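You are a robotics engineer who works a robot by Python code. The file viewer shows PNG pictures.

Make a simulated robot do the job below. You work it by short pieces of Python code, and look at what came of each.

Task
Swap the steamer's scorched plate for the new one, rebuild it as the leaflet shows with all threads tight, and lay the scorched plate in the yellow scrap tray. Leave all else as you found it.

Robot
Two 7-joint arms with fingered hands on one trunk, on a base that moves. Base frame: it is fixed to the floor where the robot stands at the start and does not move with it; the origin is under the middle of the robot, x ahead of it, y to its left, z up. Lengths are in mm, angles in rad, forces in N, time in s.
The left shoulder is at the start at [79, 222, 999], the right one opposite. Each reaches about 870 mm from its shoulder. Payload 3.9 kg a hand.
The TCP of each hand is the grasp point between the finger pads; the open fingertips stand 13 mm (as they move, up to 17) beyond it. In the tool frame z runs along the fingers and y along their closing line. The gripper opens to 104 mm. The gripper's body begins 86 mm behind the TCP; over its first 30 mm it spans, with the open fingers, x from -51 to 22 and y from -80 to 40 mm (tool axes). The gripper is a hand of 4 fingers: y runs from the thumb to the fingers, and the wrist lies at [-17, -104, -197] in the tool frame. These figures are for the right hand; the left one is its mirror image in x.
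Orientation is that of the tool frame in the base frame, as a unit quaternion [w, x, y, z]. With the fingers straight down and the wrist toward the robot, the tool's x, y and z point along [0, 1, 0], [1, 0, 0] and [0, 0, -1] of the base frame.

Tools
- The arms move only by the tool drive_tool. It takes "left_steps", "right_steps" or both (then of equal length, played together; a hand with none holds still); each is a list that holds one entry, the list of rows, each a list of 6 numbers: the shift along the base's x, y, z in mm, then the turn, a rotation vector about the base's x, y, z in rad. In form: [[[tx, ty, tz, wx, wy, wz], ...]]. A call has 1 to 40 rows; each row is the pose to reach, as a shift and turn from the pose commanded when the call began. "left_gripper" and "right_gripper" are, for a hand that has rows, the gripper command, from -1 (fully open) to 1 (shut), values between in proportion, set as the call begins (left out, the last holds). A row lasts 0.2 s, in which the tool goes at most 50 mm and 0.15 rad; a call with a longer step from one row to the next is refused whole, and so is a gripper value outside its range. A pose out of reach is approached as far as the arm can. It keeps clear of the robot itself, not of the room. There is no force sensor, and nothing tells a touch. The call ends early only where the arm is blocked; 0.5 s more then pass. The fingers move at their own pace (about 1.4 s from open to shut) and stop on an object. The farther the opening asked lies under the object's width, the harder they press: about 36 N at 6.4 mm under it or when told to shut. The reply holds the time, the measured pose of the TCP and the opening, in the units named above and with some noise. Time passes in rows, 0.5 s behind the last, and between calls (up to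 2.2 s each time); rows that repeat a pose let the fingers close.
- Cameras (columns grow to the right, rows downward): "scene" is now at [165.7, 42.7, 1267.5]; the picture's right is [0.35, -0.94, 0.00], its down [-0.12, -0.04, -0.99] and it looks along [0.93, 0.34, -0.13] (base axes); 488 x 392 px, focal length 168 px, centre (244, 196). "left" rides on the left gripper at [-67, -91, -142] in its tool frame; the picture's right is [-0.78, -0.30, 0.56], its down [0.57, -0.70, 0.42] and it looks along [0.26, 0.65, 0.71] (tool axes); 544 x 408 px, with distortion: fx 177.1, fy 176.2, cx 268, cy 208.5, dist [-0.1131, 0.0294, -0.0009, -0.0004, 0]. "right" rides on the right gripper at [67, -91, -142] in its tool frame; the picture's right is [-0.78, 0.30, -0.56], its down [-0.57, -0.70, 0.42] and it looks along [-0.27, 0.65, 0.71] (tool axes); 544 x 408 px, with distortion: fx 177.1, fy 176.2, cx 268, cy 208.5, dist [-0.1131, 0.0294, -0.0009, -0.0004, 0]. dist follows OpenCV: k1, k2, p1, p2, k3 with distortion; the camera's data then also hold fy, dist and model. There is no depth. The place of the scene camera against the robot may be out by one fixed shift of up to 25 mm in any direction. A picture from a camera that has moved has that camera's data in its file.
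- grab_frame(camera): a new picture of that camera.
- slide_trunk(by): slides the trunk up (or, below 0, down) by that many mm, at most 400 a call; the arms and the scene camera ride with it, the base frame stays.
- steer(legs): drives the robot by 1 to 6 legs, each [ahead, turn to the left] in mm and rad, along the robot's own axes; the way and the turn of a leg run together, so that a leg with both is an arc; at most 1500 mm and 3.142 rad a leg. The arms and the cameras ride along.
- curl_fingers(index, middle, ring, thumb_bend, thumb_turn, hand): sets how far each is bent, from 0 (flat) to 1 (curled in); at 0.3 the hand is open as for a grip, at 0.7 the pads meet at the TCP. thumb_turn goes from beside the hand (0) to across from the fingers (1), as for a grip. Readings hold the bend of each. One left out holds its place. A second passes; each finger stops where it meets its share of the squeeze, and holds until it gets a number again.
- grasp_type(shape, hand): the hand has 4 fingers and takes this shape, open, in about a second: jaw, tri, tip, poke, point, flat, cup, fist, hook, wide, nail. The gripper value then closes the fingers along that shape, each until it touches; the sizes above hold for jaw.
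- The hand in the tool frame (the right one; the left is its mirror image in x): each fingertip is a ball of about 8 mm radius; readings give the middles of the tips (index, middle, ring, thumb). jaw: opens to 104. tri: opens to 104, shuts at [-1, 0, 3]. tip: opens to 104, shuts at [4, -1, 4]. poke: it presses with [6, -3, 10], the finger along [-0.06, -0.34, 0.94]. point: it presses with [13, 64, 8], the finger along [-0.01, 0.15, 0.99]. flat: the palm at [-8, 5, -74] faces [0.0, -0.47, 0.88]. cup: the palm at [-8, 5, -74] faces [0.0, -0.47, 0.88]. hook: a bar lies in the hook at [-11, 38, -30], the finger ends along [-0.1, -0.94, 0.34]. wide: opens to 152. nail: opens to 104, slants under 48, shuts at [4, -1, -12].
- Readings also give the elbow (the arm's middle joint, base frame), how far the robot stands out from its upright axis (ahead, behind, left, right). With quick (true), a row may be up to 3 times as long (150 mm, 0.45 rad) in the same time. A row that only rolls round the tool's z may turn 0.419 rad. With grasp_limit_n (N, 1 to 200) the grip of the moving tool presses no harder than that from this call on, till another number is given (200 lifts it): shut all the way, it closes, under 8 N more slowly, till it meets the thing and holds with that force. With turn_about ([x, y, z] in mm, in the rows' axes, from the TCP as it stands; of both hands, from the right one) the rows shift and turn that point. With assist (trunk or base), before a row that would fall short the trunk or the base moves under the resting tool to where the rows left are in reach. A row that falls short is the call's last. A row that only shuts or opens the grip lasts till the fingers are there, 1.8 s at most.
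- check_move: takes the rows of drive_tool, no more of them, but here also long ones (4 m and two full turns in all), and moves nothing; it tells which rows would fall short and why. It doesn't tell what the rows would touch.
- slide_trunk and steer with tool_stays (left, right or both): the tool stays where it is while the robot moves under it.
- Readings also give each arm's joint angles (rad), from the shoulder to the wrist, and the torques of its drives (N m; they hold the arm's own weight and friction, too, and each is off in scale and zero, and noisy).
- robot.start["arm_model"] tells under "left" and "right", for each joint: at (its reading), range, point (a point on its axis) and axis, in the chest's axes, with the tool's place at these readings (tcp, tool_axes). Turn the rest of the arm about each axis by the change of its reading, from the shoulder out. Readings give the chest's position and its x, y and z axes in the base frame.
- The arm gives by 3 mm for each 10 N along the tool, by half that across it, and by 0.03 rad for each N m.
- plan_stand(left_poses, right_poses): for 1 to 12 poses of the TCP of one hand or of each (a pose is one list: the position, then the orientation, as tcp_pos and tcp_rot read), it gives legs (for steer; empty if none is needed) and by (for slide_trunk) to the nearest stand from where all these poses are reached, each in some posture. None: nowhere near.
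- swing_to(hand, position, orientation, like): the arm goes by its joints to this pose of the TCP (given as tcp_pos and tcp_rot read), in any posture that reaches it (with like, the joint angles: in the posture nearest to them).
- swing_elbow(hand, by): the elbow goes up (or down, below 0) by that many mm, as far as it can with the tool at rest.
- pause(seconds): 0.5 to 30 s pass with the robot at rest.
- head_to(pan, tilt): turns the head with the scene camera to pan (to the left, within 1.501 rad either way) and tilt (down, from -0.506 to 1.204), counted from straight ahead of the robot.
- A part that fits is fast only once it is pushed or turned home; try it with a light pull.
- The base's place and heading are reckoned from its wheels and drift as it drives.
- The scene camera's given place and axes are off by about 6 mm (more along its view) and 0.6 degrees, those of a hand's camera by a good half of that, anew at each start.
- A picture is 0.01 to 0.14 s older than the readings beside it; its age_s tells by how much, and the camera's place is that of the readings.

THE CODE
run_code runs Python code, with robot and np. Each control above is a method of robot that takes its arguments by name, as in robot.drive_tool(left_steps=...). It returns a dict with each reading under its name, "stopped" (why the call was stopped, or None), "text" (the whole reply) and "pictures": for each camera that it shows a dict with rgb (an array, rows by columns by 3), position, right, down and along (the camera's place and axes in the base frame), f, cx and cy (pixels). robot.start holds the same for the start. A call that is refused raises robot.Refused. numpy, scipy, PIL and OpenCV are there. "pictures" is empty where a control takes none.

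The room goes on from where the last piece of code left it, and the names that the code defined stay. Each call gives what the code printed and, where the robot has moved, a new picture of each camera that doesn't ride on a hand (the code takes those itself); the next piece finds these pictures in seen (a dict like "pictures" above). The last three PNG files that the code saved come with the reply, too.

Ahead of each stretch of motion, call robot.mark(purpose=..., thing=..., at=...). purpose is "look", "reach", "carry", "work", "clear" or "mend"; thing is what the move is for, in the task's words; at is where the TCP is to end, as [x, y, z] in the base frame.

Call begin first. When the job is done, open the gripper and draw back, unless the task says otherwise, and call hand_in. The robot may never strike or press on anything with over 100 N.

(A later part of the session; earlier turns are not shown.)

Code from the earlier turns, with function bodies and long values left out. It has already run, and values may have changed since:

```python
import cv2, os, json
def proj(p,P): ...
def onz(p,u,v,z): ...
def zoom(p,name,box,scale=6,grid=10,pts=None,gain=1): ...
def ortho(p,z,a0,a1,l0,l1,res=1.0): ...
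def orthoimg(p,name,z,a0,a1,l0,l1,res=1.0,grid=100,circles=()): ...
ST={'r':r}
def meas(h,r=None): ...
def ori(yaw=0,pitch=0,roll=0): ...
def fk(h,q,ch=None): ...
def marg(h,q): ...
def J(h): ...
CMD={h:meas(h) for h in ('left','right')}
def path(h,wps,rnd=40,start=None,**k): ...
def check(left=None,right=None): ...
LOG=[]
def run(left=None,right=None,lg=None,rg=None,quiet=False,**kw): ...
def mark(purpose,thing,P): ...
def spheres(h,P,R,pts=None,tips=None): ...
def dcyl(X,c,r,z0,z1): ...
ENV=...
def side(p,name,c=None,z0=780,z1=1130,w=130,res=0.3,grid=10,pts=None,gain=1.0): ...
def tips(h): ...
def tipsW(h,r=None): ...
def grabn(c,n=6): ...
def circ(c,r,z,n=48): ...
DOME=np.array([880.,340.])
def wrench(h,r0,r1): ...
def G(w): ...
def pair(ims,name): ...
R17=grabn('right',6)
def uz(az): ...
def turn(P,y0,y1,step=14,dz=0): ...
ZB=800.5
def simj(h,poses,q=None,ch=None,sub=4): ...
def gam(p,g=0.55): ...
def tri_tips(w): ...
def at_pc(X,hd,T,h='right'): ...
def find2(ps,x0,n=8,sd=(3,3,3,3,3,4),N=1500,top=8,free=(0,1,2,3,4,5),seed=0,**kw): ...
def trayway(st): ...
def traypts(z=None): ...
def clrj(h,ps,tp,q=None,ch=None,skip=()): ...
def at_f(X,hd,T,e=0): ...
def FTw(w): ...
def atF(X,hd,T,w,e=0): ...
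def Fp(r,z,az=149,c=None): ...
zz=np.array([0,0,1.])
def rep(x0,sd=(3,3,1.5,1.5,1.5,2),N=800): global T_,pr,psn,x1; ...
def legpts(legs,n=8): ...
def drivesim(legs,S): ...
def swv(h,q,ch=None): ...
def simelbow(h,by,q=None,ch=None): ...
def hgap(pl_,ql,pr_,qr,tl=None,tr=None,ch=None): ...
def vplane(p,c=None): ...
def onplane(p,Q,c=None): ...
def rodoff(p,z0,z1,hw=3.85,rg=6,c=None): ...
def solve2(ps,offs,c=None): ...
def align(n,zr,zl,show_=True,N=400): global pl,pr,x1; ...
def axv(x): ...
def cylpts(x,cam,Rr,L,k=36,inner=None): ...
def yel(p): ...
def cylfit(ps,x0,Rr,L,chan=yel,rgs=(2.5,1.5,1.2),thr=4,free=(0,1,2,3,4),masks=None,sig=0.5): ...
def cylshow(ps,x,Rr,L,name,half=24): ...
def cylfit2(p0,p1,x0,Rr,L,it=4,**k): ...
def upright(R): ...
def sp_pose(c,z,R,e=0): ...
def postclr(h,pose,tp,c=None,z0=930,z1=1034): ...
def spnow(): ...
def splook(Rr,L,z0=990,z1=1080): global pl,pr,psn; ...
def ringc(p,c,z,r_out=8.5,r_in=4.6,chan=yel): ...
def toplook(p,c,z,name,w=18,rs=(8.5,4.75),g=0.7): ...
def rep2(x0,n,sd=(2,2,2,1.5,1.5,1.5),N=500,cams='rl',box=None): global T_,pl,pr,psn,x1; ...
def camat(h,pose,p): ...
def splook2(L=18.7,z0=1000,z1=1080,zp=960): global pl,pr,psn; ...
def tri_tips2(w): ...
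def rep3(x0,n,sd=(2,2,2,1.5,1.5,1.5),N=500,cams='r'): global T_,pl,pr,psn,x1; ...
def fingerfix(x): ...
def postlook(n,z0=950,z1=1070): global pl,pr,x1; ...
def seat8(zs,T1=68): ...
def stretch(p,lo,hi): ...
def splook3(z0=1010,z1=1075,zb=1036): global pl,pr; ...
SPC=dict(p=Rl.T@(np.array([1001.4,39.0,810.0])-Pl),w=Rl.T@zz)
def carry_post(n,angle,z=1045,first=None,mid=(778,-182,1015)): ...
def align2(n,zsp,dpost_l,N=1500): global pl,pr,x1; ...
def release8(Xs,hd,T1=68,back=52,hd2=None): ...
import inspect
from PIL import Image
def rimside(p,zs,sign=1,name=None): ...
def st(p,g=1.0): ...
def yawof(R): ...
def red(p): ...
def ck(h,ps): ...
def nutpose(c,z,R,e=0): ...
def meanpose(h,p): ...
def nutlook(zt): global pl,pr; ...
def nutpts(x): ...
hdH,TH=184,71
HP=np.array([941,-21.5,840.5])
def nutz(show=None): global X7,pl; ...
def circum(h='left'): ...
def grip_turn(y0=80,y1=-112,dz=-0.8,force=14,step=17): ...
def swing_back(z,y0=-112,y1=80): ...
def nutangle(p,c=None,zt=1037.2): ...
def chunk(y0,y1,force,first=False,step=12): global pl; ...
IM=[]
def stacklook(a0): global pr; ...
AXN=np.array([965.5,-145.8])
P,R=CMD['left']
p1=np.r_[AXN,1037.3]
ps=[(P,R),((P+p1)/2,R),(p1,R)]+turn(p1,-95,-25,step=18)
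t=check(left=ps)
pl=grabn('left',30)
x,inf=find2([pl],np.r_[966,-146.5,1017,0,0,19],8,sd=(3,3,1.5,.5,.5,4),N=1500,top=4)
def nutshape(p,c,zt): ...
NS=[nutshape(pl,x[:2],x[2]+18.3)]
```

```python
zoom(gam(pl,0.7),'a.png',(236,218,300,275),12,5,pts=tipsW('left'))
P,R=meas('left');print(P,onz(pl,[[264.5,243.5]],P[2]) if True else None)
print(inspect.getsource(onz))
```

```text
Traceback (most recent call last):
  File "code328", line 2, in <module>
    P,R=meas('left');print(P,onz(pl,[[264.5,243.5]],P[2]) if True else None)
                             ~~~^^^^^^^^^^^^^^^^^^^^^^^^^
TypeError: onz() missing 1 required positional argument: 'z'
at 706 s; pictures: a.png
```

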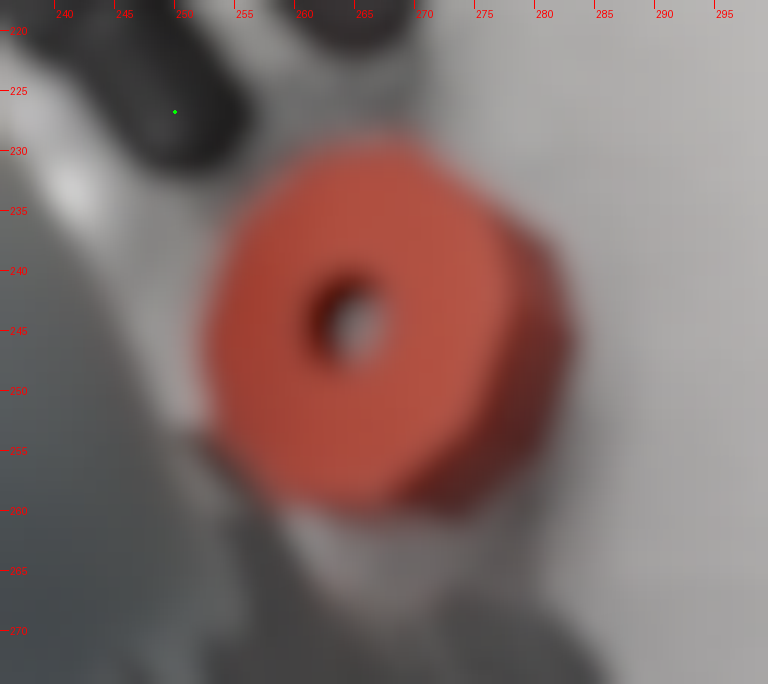

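```python
def off_pose(y,off=3.0,z=1037.3): R=ori(y);return np.r_[AXN,z]-off*R[:,0],R
mark('work','red nut of the steamer',off_pose(-45)[0])
run(left=[off_pose(-25)]*3,lg=1,grasp_limit_n=36);print(ST['r']['left_fingertips'],circum())
pl=grabn('left',12);zoom(gam(pl,0.7),'c.png',(236,218,300,275),8,10);IM.append(Image.open('c.png').copy())
x=stacklook(18.5)
r=run(left=[off_pose(y) for y in (-29,-35,-41,-45)]);print(r['left_fingertips'],circum(),r['right_joint torques'])
pl=grabn('left',12);zoom(gam(pl,0.7),'c.png',(236,218,300,275),8,10);IM.append(Image.open('c.png').copy())
x=stacklook(15)
```

```text
left t 707.2 P [ 963.08 -148.94 1037.  ] dP [-1.15 -0.42 -0.3 ] dR [ 0.36  0.01 -0.12] open 30.0 q [ 1.72  0.93 -1.85  1.76  1.19 -0.64  1.01] tq [18.57  4.55 10.53 -2.55 -1.12  0.19  0.05]
[[-9.1, 19.9, 4.3], [11.1, 21.4, 3.8], [30.0, -7.0, -53.7], [-0.5, -25.7, 3.2]] (array([ 962.9, -145.9]), 24.4, array([1032.6, 1033.2, 1033.9]))
[ 968.6 -146.6 1012.8    0.6    0.2   18.5] {'med': 0.41, 'n': 158, 'good': 91, 'spread': np.float64(0.5)}
left t 711.7 P [ 965.15 -147.8  1037.1 ] dP [ 1.77  0.12 -0.2 ] dR [ 0.02 -0.11  0.32] open 15.8 q [ 1.71  0.94 -1.8   1.68  1.62 -0.53  0.33] tq [19.3   4.97 10.76 -1.57 -1.09  0.07 -0.09]
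[[-8.2, 16.8, 4.8], [11.1, 15.8, 3.7], [30.2, -5.1, -64.2], [-6.3, -18.9, 1.7]] (array([ 965.1, -146.9]), 19.5, array([1032.3, 1033.4, 1035.4])) [14.3, 0.48, 4.5, 1.38, -0.53, -0.12, -0.03]
[ 968.  -147.8 1013.3    0.7   -0.3   17.7] {'med': 0.46, 'n': 163, 'good': 90, 'spread': np.float64(0.1)}
at 715 s; pictures: scene, b.png, a.png
```

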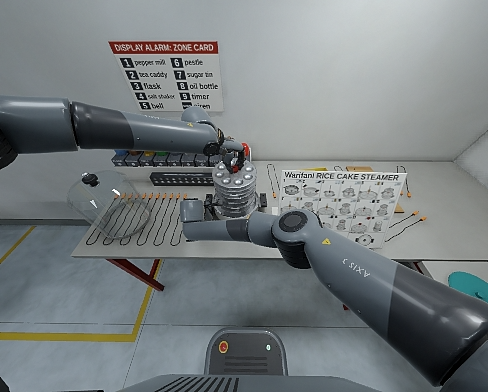

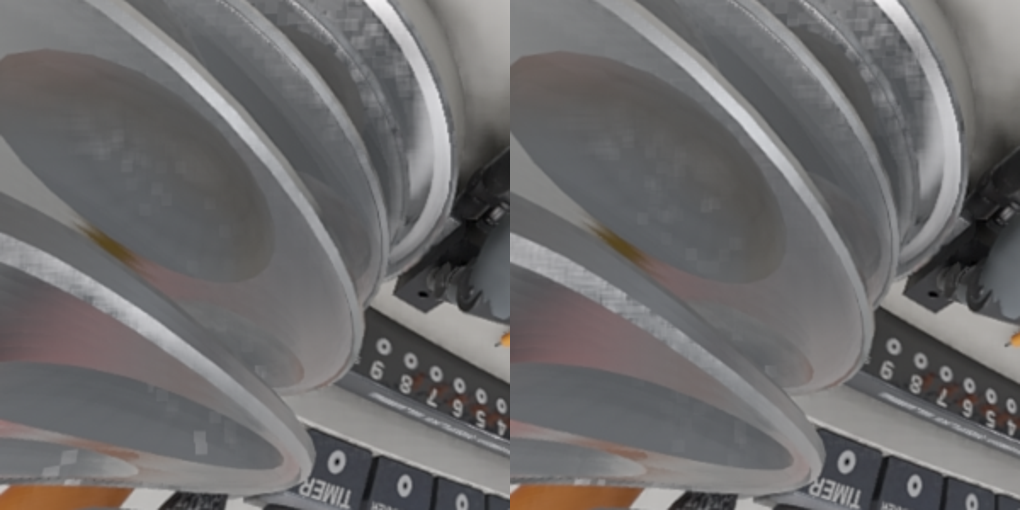

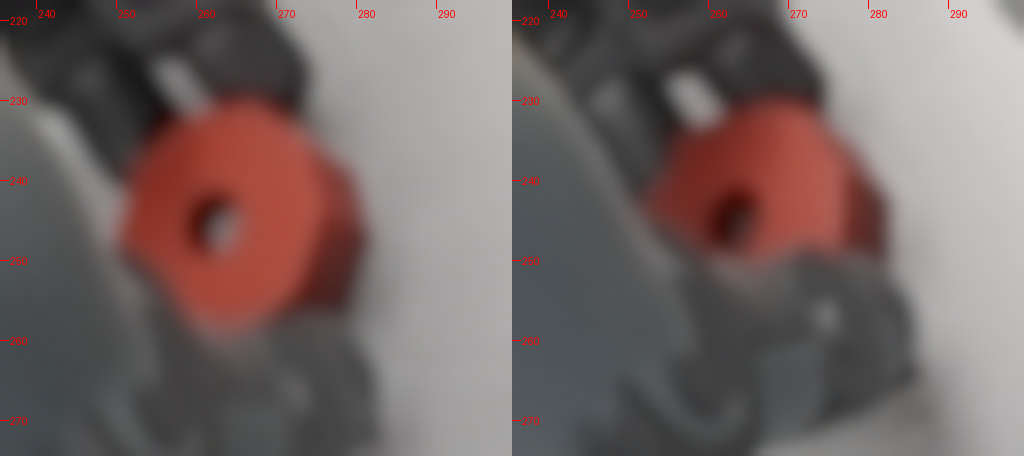

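```python
r=run(left=[off_pose(y,2.5) for y in (-49,-55,-59)]);print(r['left_fingertips'],circum(),r['right_joint torques'])
pl=grabn('left',12);zoom(gam(pl,0.7),'c.png',(236,218,300,275),8,10);IM.append(Image.open('c.png').copy())
x=stacklook(16)
```

```text
left t 717.7 P [ 960.24 -150.83 1036.9 ] dP [-3.12 -3.74 -0.4 ] dR [-0.01  0.11  0.57] open 14.5 q [ 1.6   0.92 -1.62  1.58  1.89 -0.65 -0.18] tq [19.35 10.04 10.05 -6.49 -3.01  0.48 -0.29]
[[-6.2, -6.6, -5.3], [11.1, 22.9, 4.5], [30.2, -5.1, -64.2], [5.5, -11.0, -0.5]] (array([ 968.2, -153.5]), 17.4, array([1042.2, 1032.4, 1037.4])) [14.41, -0.46, 4.48, 2.12, -0.61, -0.3, 0.06]
[ 975.2 -145.9 1017.2   -0.3    0.6   20.3] {'med': 0.25, 'n': 173, 'good': 145, 'spread': np.float64(0.0)}
at 721 s; pictures: scene, b.png, a.png
```

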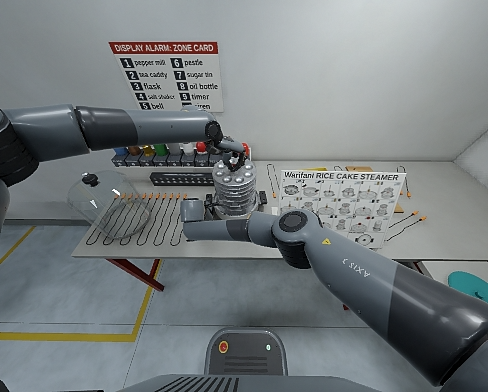

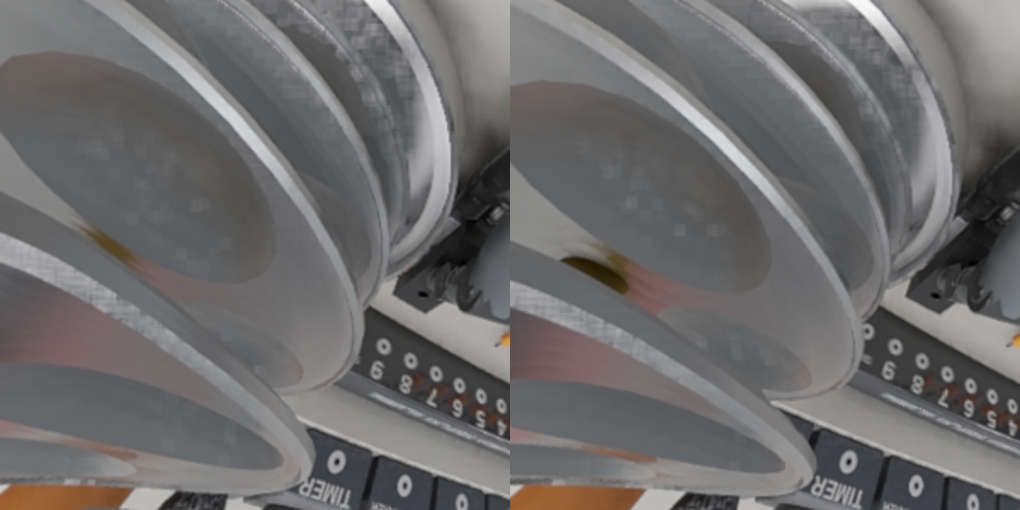

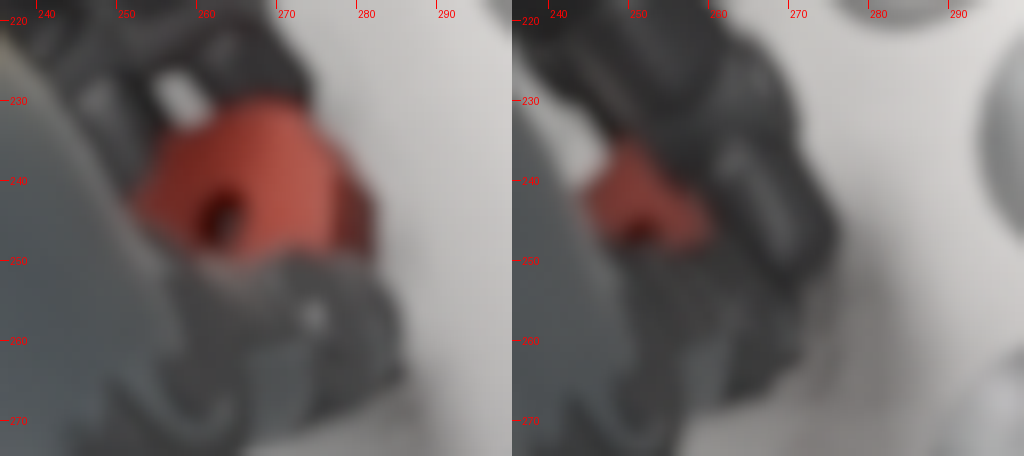

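```python
P,R=CMD['left']
ps=[(P,R),(P+[0,0,1],R),(P+[0,0,4],R),(P+[0,0,14],R),(P+[0,0,30],R),(P+[0,0,42],R)];t=check(left=ps);assert 'every row' in t,t
mark('clear','red nut of the steamer',ps[-1][0]);run(left=ps,lg=G(62));print(ST['r']['left_fingertips'])
pl=grabn('left',20);pr=grabn('right',12);psn=grabn('scene',10)
x,inf=find2([pl],np.r_[974,-146,1017,0,0,20],8,sd=(3,3,1.5,.5,.5,4),N=1500,top=4);print(x.round(1),inf)
Image.fromarray(np.clip(gam(pl,0.8)['rgb'],0,255).astype('uint8')).resize((1088,816),Image.BICUBIC).save('a.png')
for i in (5,6,7,8,11,12,13): print(i,meas('left',LOG[i])[0].round(1),LOG[i]['left_fingertips'],LOG[i]['left_joint angles'])
print(DOME)
```

```text
left t 726.2 P [ 964.96 -146.06 1077.4 ] dP [ 1.6   1.03 -1.9 ] dR [ 0.01 -0.11 -0.1 ] open 61.5 q [ 1.66  0.95 -1.59  1.56  1.96 -0.74 -0.22] tq [18.92  5.56 11.06 -1.9  -0.93  0.47  0.04]
[[-9.8, 38.6, 3.4], [11.5, 38.9, 3.9], [29.9, -6.6, -54.3], [1.3, -39.2, 3.5]]
[ 978.1 -149.8 1012.7    1.1   -0.9   22.4] {'med': 0.38, 'n': 192, 'good': 114, 'spread': np.float64(0.2)}
5 [ 958.1 -144.4 1094.4] [[-11.3, 48.1, 3.6], [10.8, 48.0, 4.2], [34.2, 48.8, 0.6], [-0.4, -49.2, 3.3]] [0.717, 1.211, -0.616, 2.286, 1.009, -1.297, 0.787]
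6 [ 958.2 -144.4 1094.2] [[-9.4, 23.9, 4.2], [11.0, 25.1, 3.6], [30.6, 19.5, -0.6], [-0.3, -26.3, 3.1]] [0.717, 1.211, -0.616, 2.286, 1.009, -1.297, 0.787]
7 [ 959.1 -146.  1116. ] [[-9.4, 23.9, 4.2], [11.0, 25.1, 3.6], [30.7, 18.1, 0.0], [1.3, -24.1, 3.3]] [0.761, 1.213, -0.586, 2.279, 1.065, -1.337, 0.78]
8 [ 959.5 -147.4 1327.6] [[-9.4, 23.9, 4.2], [11.0, 25.1, 3.6], [30.7, 18.1, 0.0], [0.9, -24.2, 2.2]] [1.257, 1.138, -0.449, 2.018, 1.433, -1.714, 0.717]
11 [ 879.   339.5 1051. ] [[-9.4, 23.9, 4.2], [11.0, 25.1, 3.6], [30.7, 18.1, 0.0], [-0.6, -24.0, 3.5]] [-0.122, 1.058, 0.576, 1.653, 1.147, -1.356, -0.152]
12 [ 879.1  339.2 1050.7] [[-9.4, 23.9, 4.2], [11.0, 25.1, 3.6], [30.7, 18.1, 0.0], [-0.6, -24.0, 3.5]] [-0.122, 1.054, 0.576, 1.655, 1.145, -1.353, -0.152]
13 [ 880.3  340.  1050.9] [[-10.0, 39.3, 4.3], [11.2, 39.3, 3.9], [33.3, 37.2, -0.2], [-0.2, -40.3, 3.3]] [-0.119, 1.059, 0.576, 1.646, 1.148, -1.356, -0.155]
[880. 340.]
at 728 s; pictures: scene, a.png
```

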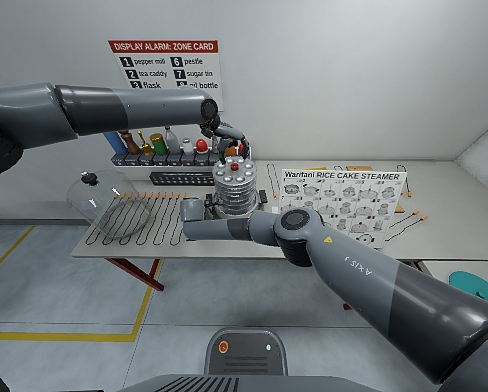

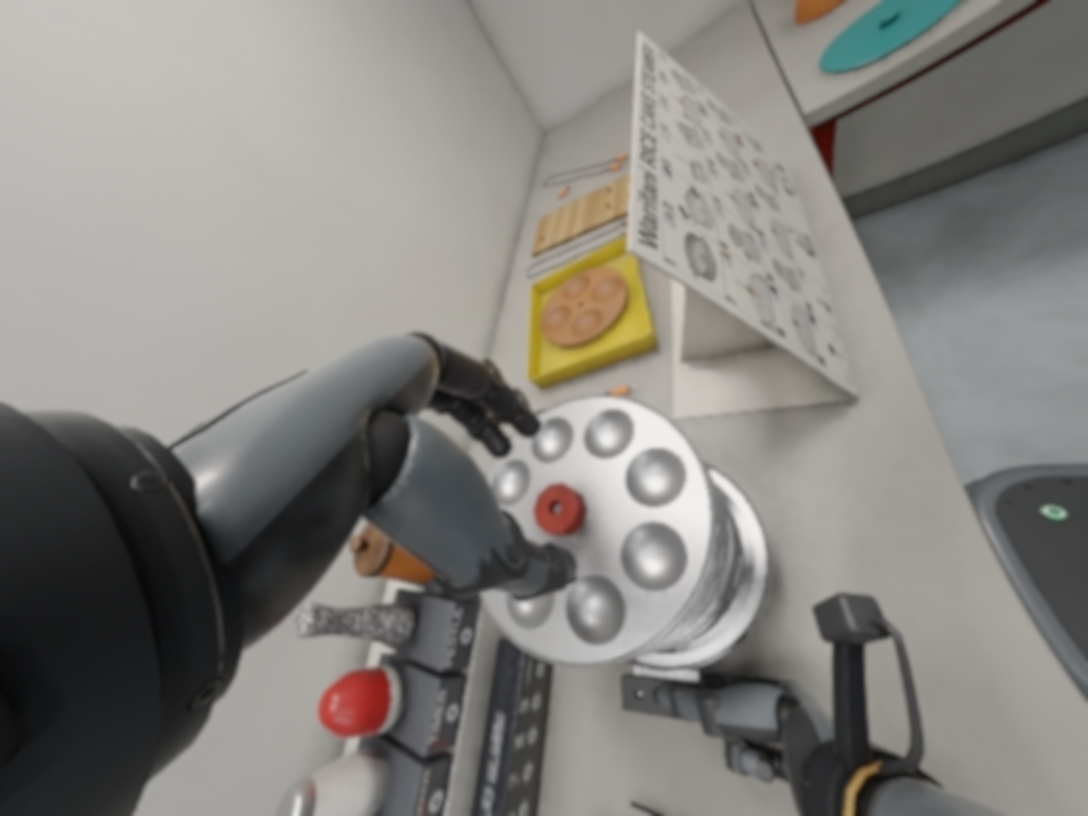

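```python
AX=np.array([975.5,-146.5])
ENV['post']=lambda X:dcyl(X,AX,16,ZB,1038)
psn=grabn('scene',10)
u,v=proj(psn,[[880,340,1050]])[0].astype(int)
zoom(gam(psn,0.8),'a.png',(u-40,v-25,u+75,v+75),8,10,pts=np.r_[circ(DOME,98,802,40),circ(DOME,18,1048,16),[[880,340,1078]]])
test=np.r_[circ(AX,100,1030,16),circ(AX,104,847,16)]
for c,hd_,T in (((790,-130,950),195,80),((780,-150,960),200,80),((770,-120,930),200,85),((760,-150,980),200,75)):
    pose=at_pc(c,hd_,T);q=camat('right',pose,pr);uv=proj(q,test)
    ps=path('right',[at_pc(HP+66*uz(hdH)+4*zz,hdH,TH),pose],rnd=30,v=34)
    print(c,hd_,T,q['position'].round(),uv.min(0).round(),uv.max(0).round(),check(right=ps)[:22]);clrj('right',ps[2:],tri_tips(28))
```

```text
(790, -130, 950) 195 80 [ 683. -235. 1064.] [ 50. 182.] [250. 351.] every row is in reach

least-motion 0.2 [ 1.25  0.55 -1.81  2.12  0.27 -1.39 -1.21] {'bench': (19, 2, 0), 'pot': (38, 0, 0), 'stack': (55, 18, 0), 'handle': (43, 18, 0)}
(780, -150, 960) 200 80 [ 683. -264. 1074.] [ 64. 183.] [249. 344.] every row is in reach

least-motion 0.2 [ 1.26  0.67 -1.85  2.23  0.21 -1.32 -1.26] {'bench': (23, 2, 0), 'pot': (40, 0, 0), 'stack': (56, 18, 0), 'handle': (50, 18, 0)}
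(770, -120, 930) 200 85 [ 664. -237. 1032.] [  4. 174.] [235. 347.] every row is in reach

least-motion 0.2 [ 1.23  0.51 -1.93  2.08  0.07 -1.35 -1.15] {'bench': (17, 2, 0), 'pot': (39, 0, 0), 'stack': (56, 18, 0), 'handle': (42, 18, 0)}
(760, -150, 980) 200 75 [ 673. -260. 1105.] [ 62. 188.] [240. 343.] every row is in reach

least-motion 0.2 [ 1.28  0.69 -1.77  2.33  0.37 -1.38 -1.31] {'bench': (22, 2, 0), 'pot': (40, 0, 0), 'stack': (56, 18, 0), 'handle': (47, 18, 0)}
at 732 s; pictures: scene, a.png
```

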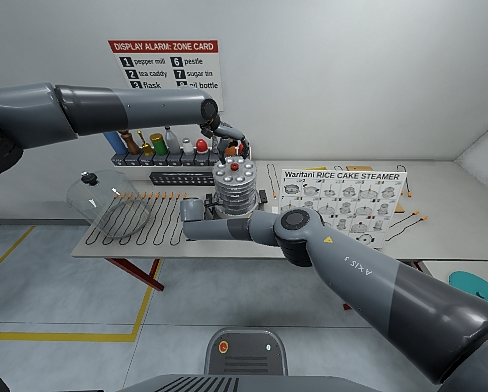

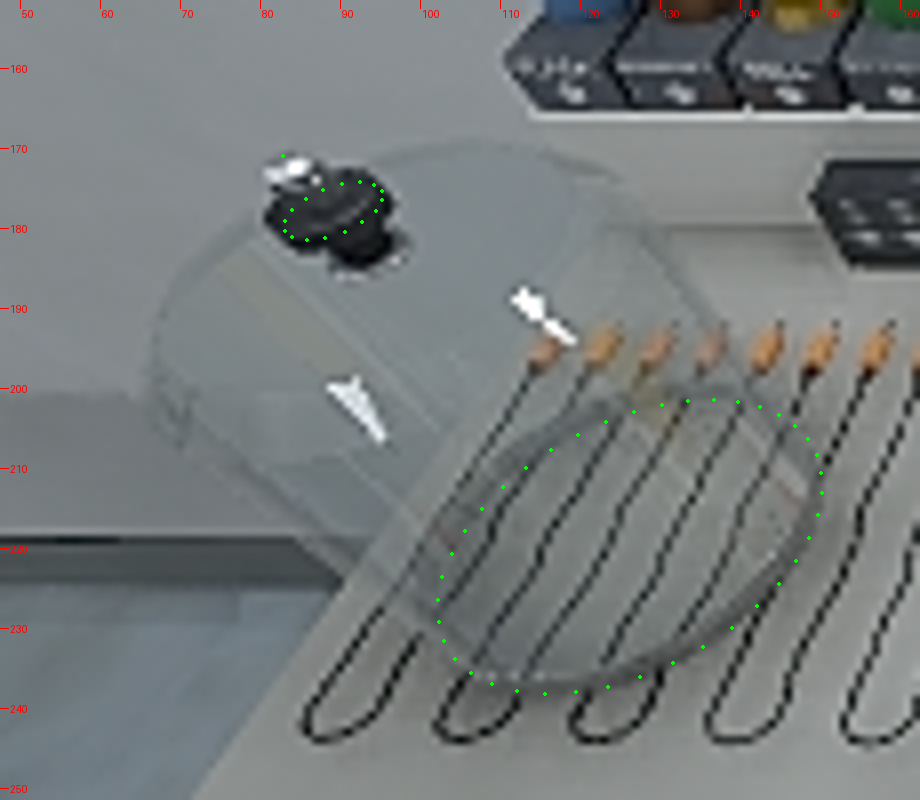

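```python
KN=np.array([880.6,340.5])
for y0,y1 in ((5,-40),(-20,-40),(-40,-55),(-40,-40)):
    a=path('left',[((950,-60,1150),ori(-50)),(np.r_[KN,1140],ori(y0)),(np.r_[KN,1100],ori(y0))],rnd=50,v=42)
    b=path('left',[(np.r_[KN,1052],ori(y0)),(np.r_[KN,1200],ori(y0)),((930,130,1320),ori((y0+y1)/2)),(np.r_[AX,1320],ori(y1)),(np.r_[AX,1094],ori(y1))],rnd=30,v=42,start=a[-1])
    Q=clrj('left',a,tri_tips(70)*[-1,1,1]);Q2,w=simj('left',b,q=Q[-1]);print(y0,y1,len(a),round(w,1),round(min(marg('left',q) for q in np.r_[Q,Q2]),2),Q2[-1].round(2),check(left=a+b)[:160].split('\n')[0])
```

```text
least-motion 0.1 [ 1.65  1.84 -1.84  1.7   1.69 -0.71  0.26] {'dome': (22, 18, 14), 'post': (43, 0, 0)}
5 -40 15 0.2 0.64 [ 1.75  0.97 -1.7   1.66  1.64 -0.67  0.38] every row is in reach
least-motion 0.1 [ 1.55  1.75 -1.69  1.45  2.21 -0.85 -0.55] {'dome': (22, 18, 14), 'post': (43, 0, 0)}
-20 -40 15 0.2 0.63 [ 1.75  0.97 -1.71  1.66  1.65 -0.67  0.38] every row is in reach
least-motion 0.1 [ 1.45  1.62 -1.56  1.18  2.43 -1.12 -1.03] {'dome': (22, 0, 14), 'post': (43, 0, 0)}
-40 -55 15 0.2 0.42 [ 1.71  0.94 -1.62  1.53  1.96 -0.73 -0.14] every row is in reach
least-motion 0.1 [ 1.45  1.62 -1.56  1.18  2.43 -1.12 -1.03] {'dome': (22, 0, 14), 'post': (43, 0, 0)}
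-40 -40 15 0.2 0.42 [ 1.77  0.96 -1.73  1.66  1.66 -0.66  0.38] every row is in reach
at 736 s; pictures: scene
```

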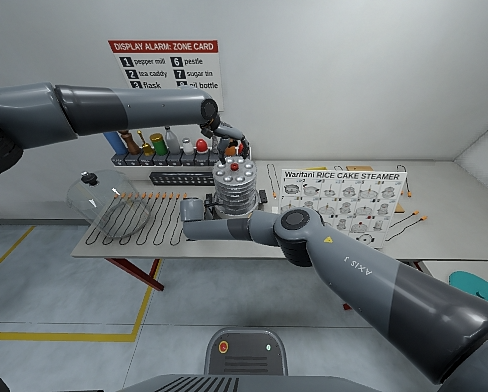

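```python
Y0,Y1=-10,-50
L_=path('left',[((950,-60,1150),ori(-50)),(np.r_[KN,1140],ori(Y0)),(np.r_[KN,1098],ori(Y0))],rnd=50,v=42,v1=6)
P,R=CMD['right'];W2=at_pc((780,-150,960),200,80)
R_=[(P,R)]*2+path('right',[(P+30*uz(hdH)+[0,1,1],R),(P+75*uz(hdH)+[0,2,8],R),W2],rnd=25,v=30,v0=5)
n=max(len(L_),len(R_));print(len(L_),len(R_));L_+=[L_[-1]]*(n-len(L_));R_+=[R_[-1]]*(n-len(R_))
Ql=clrj('left',L_,tri_tips(70)*[-1,1,1]);Qr=clrj('right',R_,tri_tips(30),skip=('handle',))
print(min(hgap(a,ql,b,qr)[0] for a,ql,b,qr in zip(L_,Ql,R_,Qr)));t=check(left=L_,right=R_);assert 'every row' in t,t
mark('reach','dome of the steamer',L_[-1][0])
run(left=L_,right=R_,lg=G(70),rg=G(32))
pl=grabn('left',16);pr=grabn('right',16);psn=grabn('scene',8)
orthoimg(stretch(pl,5,160),'a.png',1052,830,930,290,390,res=0.15,grid=10,circles=[(KN[0],KN[1],19)])
side(gam(pr,0.8),'b.png',c=AX,z0=760,z1=1090,w=150,res=0.35)
print(tipsW('left').round(1))
```

```text
15 12
least-motion 0.1 [ 1.59  1.8  -1.76  1.57  2.03 -0.76 -0.25] {'dome': (21, 18, 14), 'post': (43, 0, 0)}
least-motion 0.2 [ 1.26  0.67 -1.85  2.23  0.21 -1.32 -1.26] {'bench': (10, 2, 0), 'pot': (6, 0, 0), 'stack': (19, 32, 0)}
101
left t 742.7 P [ 880.47  341.88 1098.  ] dP [-0.13  1.38 -0.  ] dR [ 0.15 -0.05  0.06] open 69.2 q [ 1.53  1.8  -1.69  1.57  2.02 -0.76 -0.24] tq [11.54  3.11 11.24 -2.38 -0.82  0.33  0.05]
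right t 742.7 P [ 776.59 -150.43  959.8 ] dP [-0.25  1.79 -0.35] dR [-0.01 -0.3  -0.15] open 32.1 q [ 1.25  0.67 -1.84  2.23  0.2  -1.32 -1.26] tq [12.55  2.03  6.41  4.42 -1.28 -0.23 -0.03]
[[ 920.9  323.3 1094. ]
 [ 924.7  345.7 1094.9]
 [ 879.1  372.3 1152.4]
 [ 837.3  349.9 1095. ]]
at 743 s; pictures: scene, a.png, b.png
```

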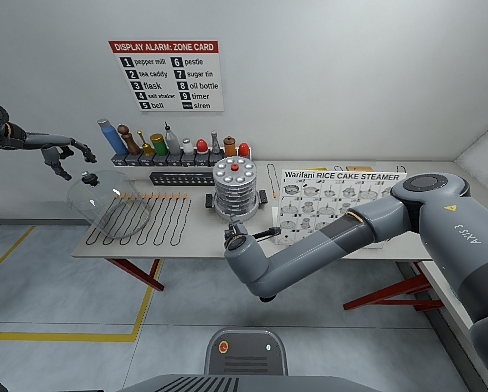

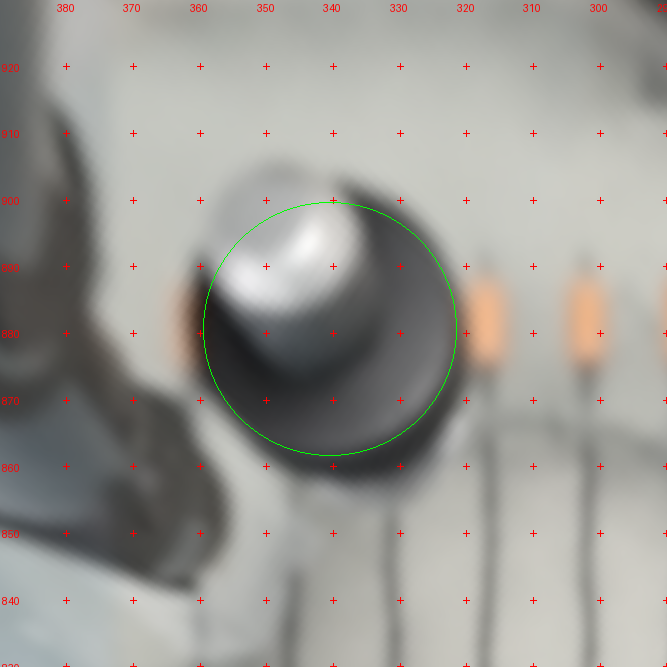

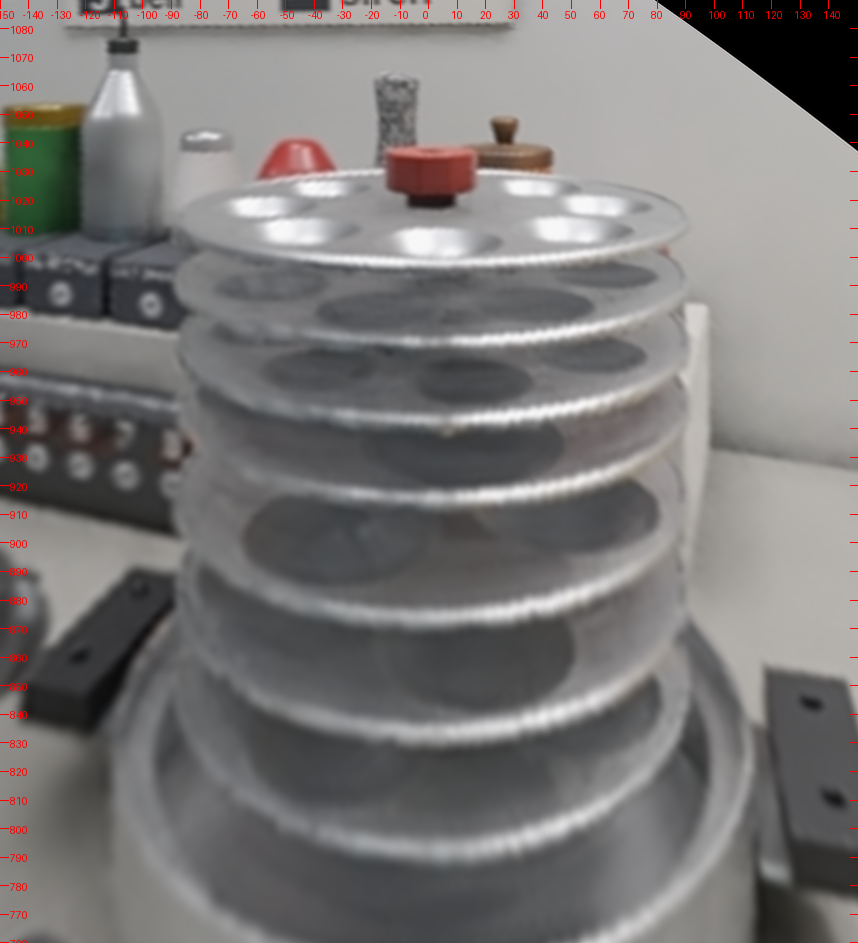

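```python
pr=grabn('right',30);PRstack=pr
a=side(gam(pr,0.7),None,c=AX,z0=1005,z1=1050,w=28,res=0.08,grid=5)
b=side(gam(R17,0.7),None,c=(958,-145),z0=1005,z1=1050,w=28,res=0.08,grid=5)
pair([a,b],'a.png')
a=side(gam(pr,0.8),None,c=AX,z0=780,z1=1050,w=120,res=0.35)
b=side(gam(R17,0.8),None,c=(958,-145),z0=780,z1=1050,w=120,res=0.35)
pair([a,b],'b.png')
x,inf=find2([pr],np.r_[AX,1019,0,0,21],8,sd=(2,2,1.5,.5,.5,4),N=1500,top=4);print(x.round(1),inf)
```

```text
[ 980.9 -146.6 1017.7    0.3   -0.5   22.3] {'med': 0.35, 'n': 219, 'good': 146, 'spread': np.float64(0.4)}
at 743 s; pictures: a.png, b.png
```

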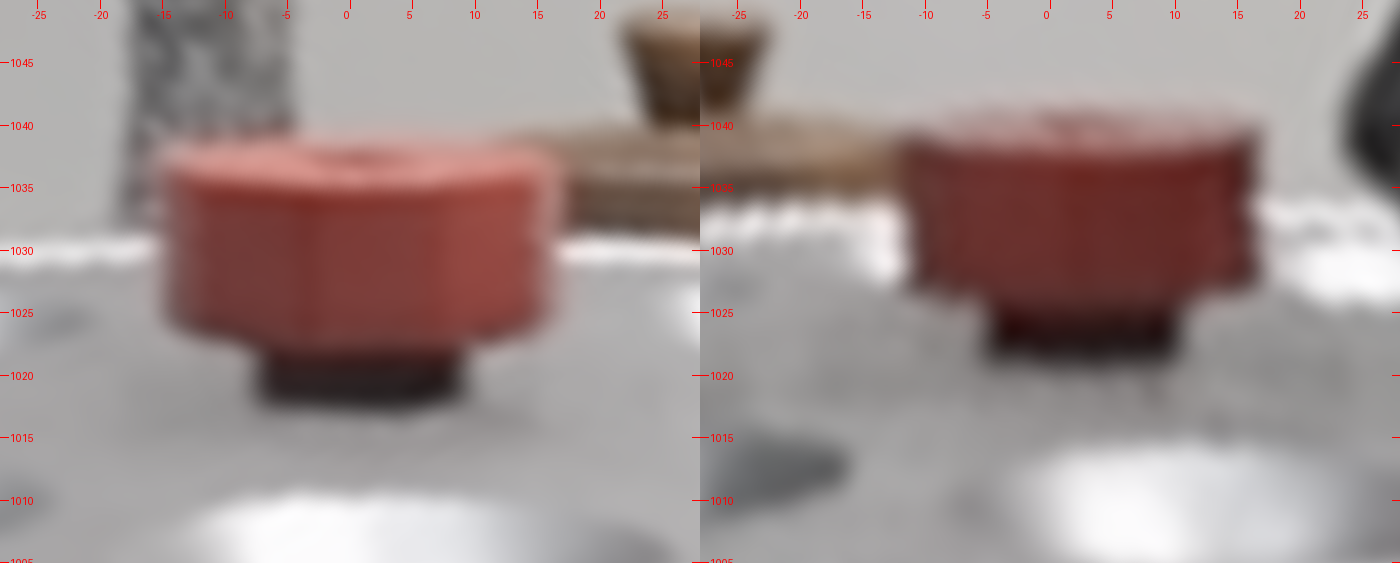

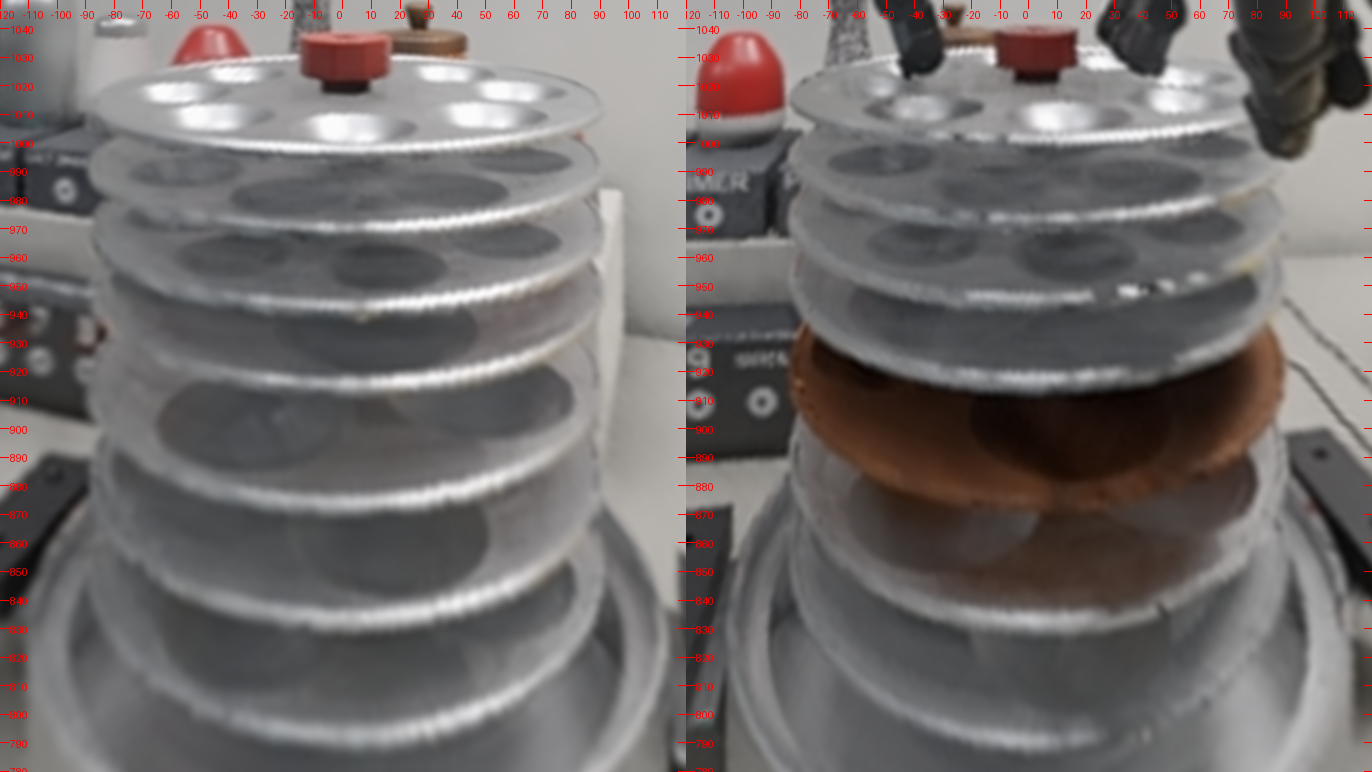

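```python
Rk=ori(Y0);e=np.array([0,0.8,-0.8]);tp=nutpose((881,340.5),1051.5,Rk,e)
ps=path('left',[tp],v=16,v0=6,v1=4);print(len(ps));t=check(left=ps);assert 'every row' in t,t
mark('reach','dome of the steamer',tp[0]);run(left=ps,lg=G(58))
pl=grabn('left',16);print(tipsW('left').round(1))
orthoimg(stretch(pl,5,160),'a.png',1052,830,930,290,390,res=0.15,grid=10,circles=[(881,340.5,19)])
zoom(gam(pl,0.7),'b.png',(225,200,315,290),9,10,pts=tipsW('left'))
```

```text
4
left t 744.0 P [ 880.93  339.03 1052.5 ] dP [-0.39  0.4   0.2 ] dR [ 0.15 -0.05 -0.1 ] open 56.5 q [ 1.5   1.76 -1.78  1.58  2.04 -0.64 -0.26] tq [12.02  4.43 11.08 -2.45 -0.98  0.29  0.05]
[[ 915.   323.6 1048.3]
 [ 919.7  343.4 1048.7]
 [ 879.6  369.5 1106.9]
 [ 845.   345.3 1049.4]]
at 744 s; pictures: scene, a.png, b.png
```

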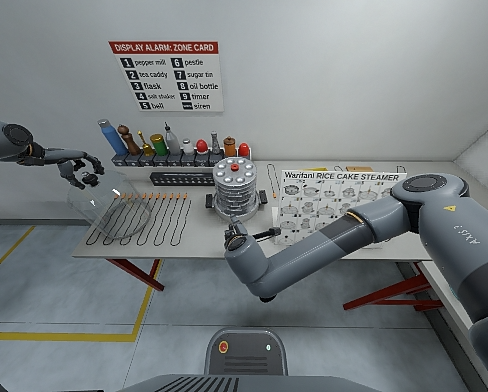

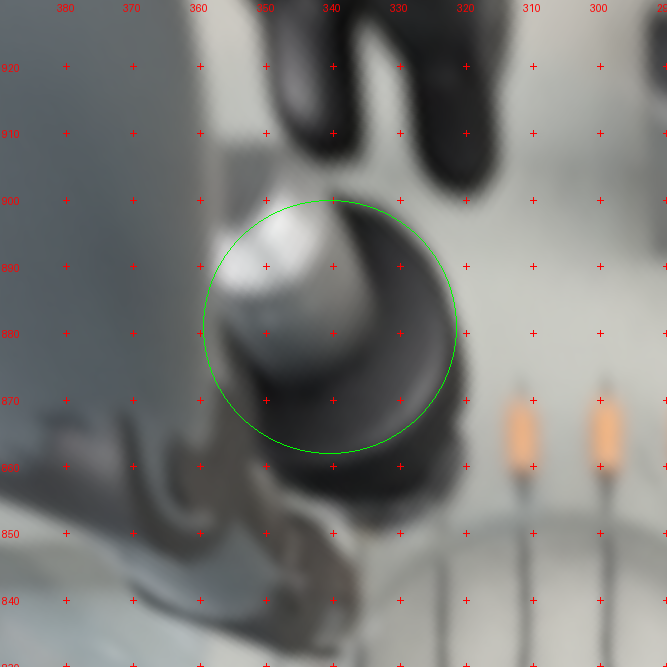

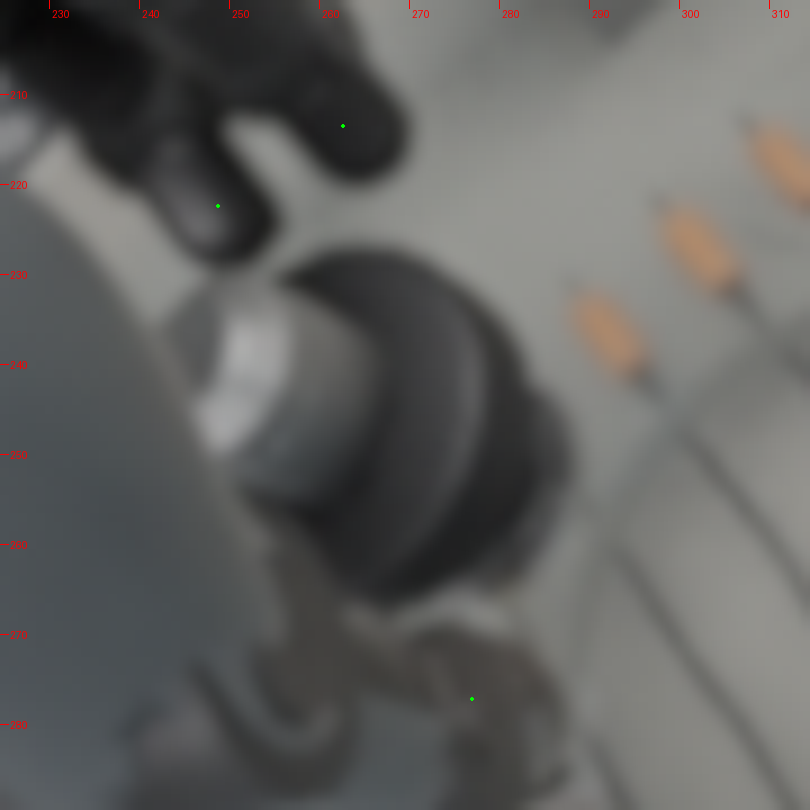

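```python
P,R=CMD['left'];p0=(P+[0,0,-0.8],R)
run(left=[p0]*4,lg=1,grasp_limit_n=30);print(ST['r']['left_fingertips'])
pl=grabn('left',12);PLd0=pl;Pg=meas('left')
ps=path('left',[(P+[0,0,30],R)],v=12,v0=3,v1=10);t=check(left=ps);assert 'every row' in t,t
mark('carry','dome of the steamer',ps[-1][0]);r0=ST['r'];run(left=ps);print(ST['r']['left_fingertips'],wrench('left',r0,ST['r']))
pl=grabn('left',12);psn=grabn('scene',8)
ims=[Image.fromarray(np.clip(gam(p,0.8)['rgb'],0,255).astype('uint8')).crop((200,120,480,400)).resize((700,700),Image.BICUBIC) for p in (PLd0,pl)];pair(ims,'a.png')
u,v=proj(psn,[[880,340,1050]])[0].astype(int);dz=meas('left')[0][2]-Pg[0][2]
zoom(gam(psn,0.8),'b.png',(u-40,v-35,u+75,v+75),8,10,pts=np.r_[circ(KN,98,802+dz,40)])
```

```text
left t 746.1 P [ 881.13  338.28 1051.3 ] dP [-0.19 -0.35 -0.2 ] dR [ 0.15 -0.05  0.06] open 31.7 q [ 1.5   1.76 -1.78  1.57  2.04 -0.64 -0.26] tq [12.83  4.56 11.12 -3.06 -1.07  0.57 -0.01]
[[-8.7, 21.4, 4.3], [10.8, 24.7, 4.1], [29.6, -6.7, -61.7], [0.5, -26.3, 2.8]]
left t 747.2 P [ 879.58  340.42 1081.2 ] dP [-1.74  1.79 -1.1 ] dR [0.05 0.15 0.06] open 28.1 q [ 1.54  1.79 -1.74  1.58  2.02 -0.72 -0.24] tq [14.5   3.66 13.11 -3.35 -0.94  0.72  0.07]
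[[-8.7, 21.4, 4.3], [10.8, 24.7, 4.1], [29.9, -4.0, -64.3], [0.5, -26.3, 2.8]] (array([-0. , -1.6,  3.1]), array([ 1.67, -0.9 ,  1.99, -0.29,  0.13,  0.15,  0.08]))
at 747 s; pictures: scene, a.png, b.png
```

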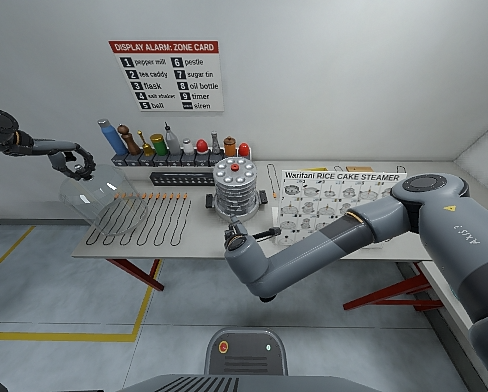

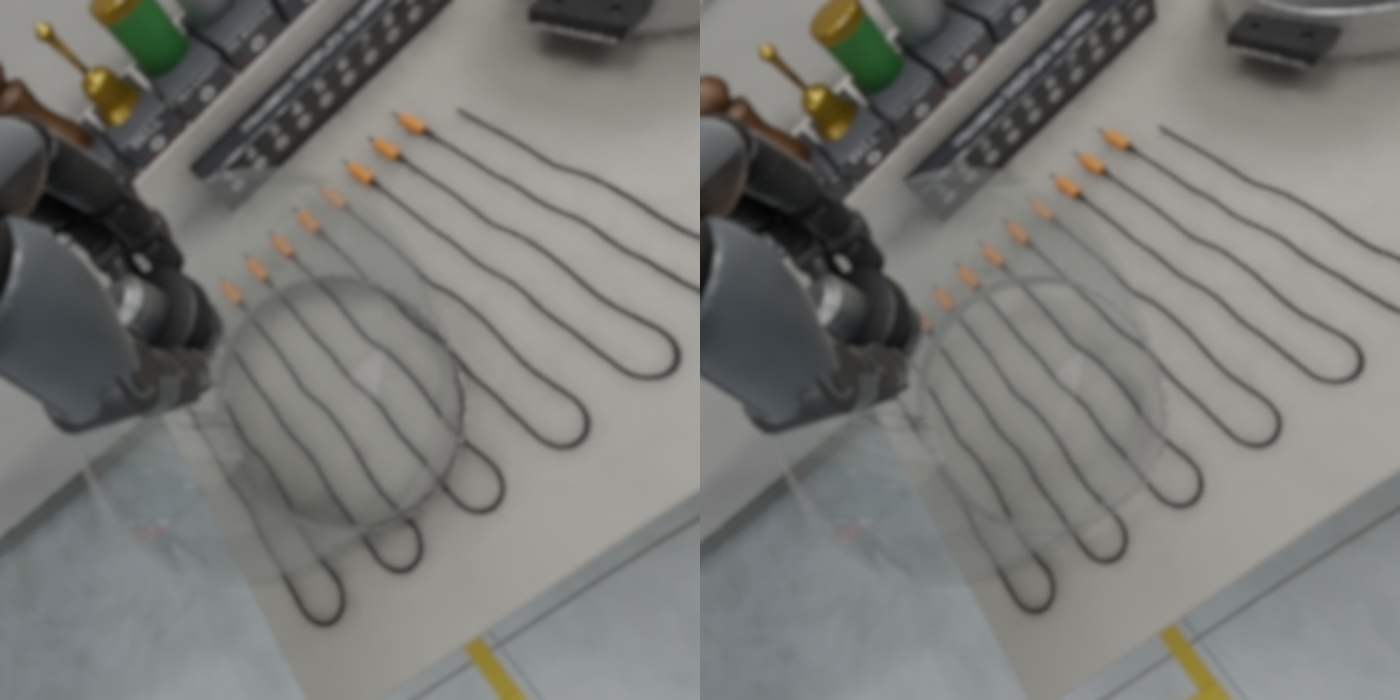

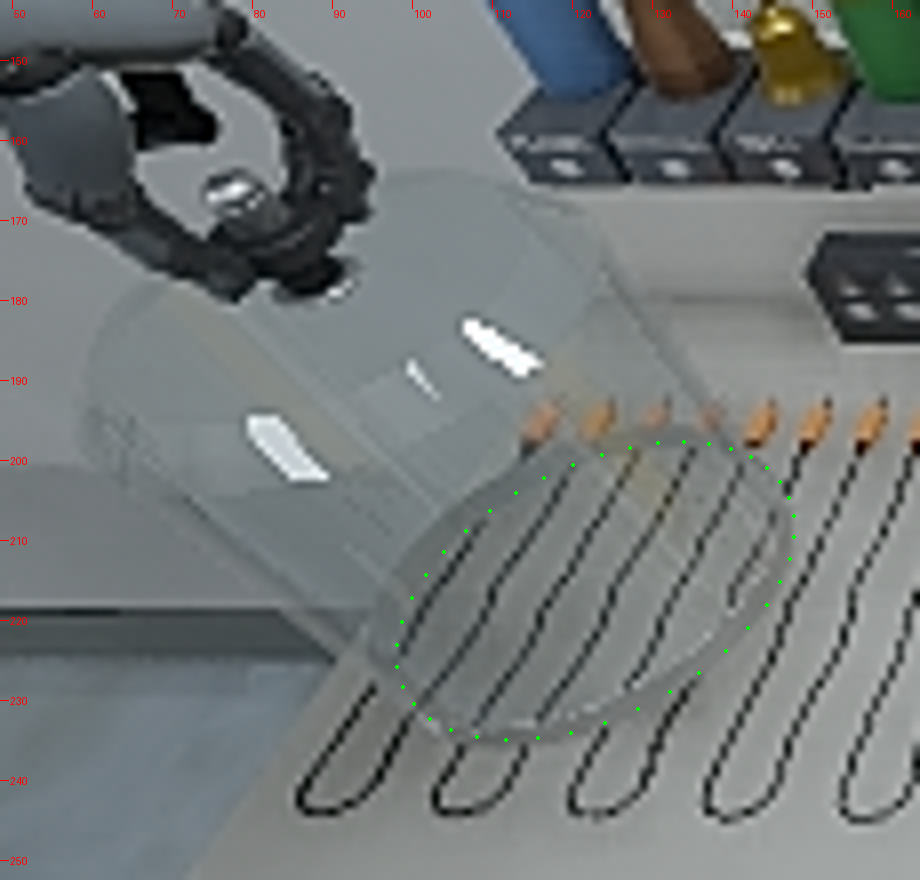

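```python
P,R=meas('left');SPC['p']=Pg[1].T@(np.array([881,340.3,802.5])-Pg[0]);SPC['w']=Pg[1].T@zz;print(SPC,spnow())
R1=ori(Y1);AXD=np.array([975.5,-146.0])
wps=[sp_pose((884,325),960,ori(-12)),sp_pose((928,110),1066,ori(-30)),sp_pose(AXD,1066,R1)+(18,),sp_pose(AXD,1040,R1)]
ps=path('left',wps,rnd=70,v=34,acc=9,v1=4)
Ql=clrj('left',ps,tips('left'),skip=('dome',));print(len(ps),min(hgap(a,q,CMD['right'],J('right'))[0] for a,q in zip(ps,Ql)))
best={}
SR=spheres('right',*CMD['right'],fk('right',J('right'))[2],tips('right'))
for k_,(P_,R_) in enumerate(ps):
    c=P_+R_@SPC['p'];X=np.r_[tuple(circ(c[:2],100,c[2]+h,36) for h in (0,60,120,200))]
    for k,f in ENV.items():
        if k=='dome':continue
        v=float(f(X).min())
        if k not in best or v<best[k][0]:best[k]=(round(v),k_)
    v=float((np.linalg.norm(X[:,None]-SR[None,:,:3],axis=2)-SR[None,:,3]).min())
    if 'right' not in best or v<best['right'][0]:best['right']=(round(v),k_)
print(best);print(check(left=ps)[:30])
```

```text
{'p': array([  1.27,  -0.57, 248.8 ]), 'w': array([ 0.,  0., -1.])} [878.57 341.98 832.4    0.2    0.11]
least-motion 0.1 [ 1.92  0.93 -1.42  1.34  2.03 -1.11 -0.05] {}
21 269
{'bench': (49, 0), 'side': (705, 20), 'wall': (254, 19), 'leaflet': (80, 19), 'leafback': (140, 20), 'shelf': (85, 20), 'pot': (193, 20), 'stack': (25, 20), 'post': (28, 15), 'sp': (999, 0), 'tray': (278, 20), 'orange': (947, 20), 'handle': (192, 20), 'right': (100, 20)}
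every row is in reach
left fin
at 747 s; pictures: scene
```

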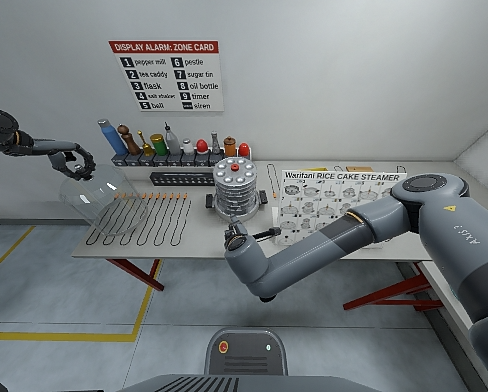

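```python
mark('carry','dome of the steamer',ps[-1][0]);run(left=ps);print(spnow().round(1),ST['r']['left_fingertips'])
def domelook(zb):
    global pr,pl,psn
    pr=grabn('right',20);pl=grabn('left',20);psn=grabn('scene',12)
    side(stretch(pr,40,190),'a.png',c=AX,z0=zb-120,z1=zb+110,w=135,res=0.25)
    orthoimg(stretch(pl,40,220),'b.png',zb,AX[0]-130,AX[0]+130,AX[1]-130,AX[1]+130,res=0.3,grid=50,circles=[(AX[0],AX[1],98)])
domelook(1040)
```

```text
left t 752.7 P [ 974.9  -146.22 1288.5 ] dP [ 0.01  1.04 -0.3 ] dR [ 0.    0.   -0.12] open 28.0 q [ 1.92  0.94 -1.42  1.35  2.03 -1.11 -0.06] tq [22.18  6.02 12.04 -3.72 -1.14  0.75  0.09]
[ 975.5 -145.  1039.7    0.1    0.1] [[-8.7, 21.4, 4.3], [10.8, 24.7, 4.1], [29.9, -4.0, -64.3], [0.4, -25.5, 3.2]]
at 753 s; pictures: scene, a.png, b.png
```

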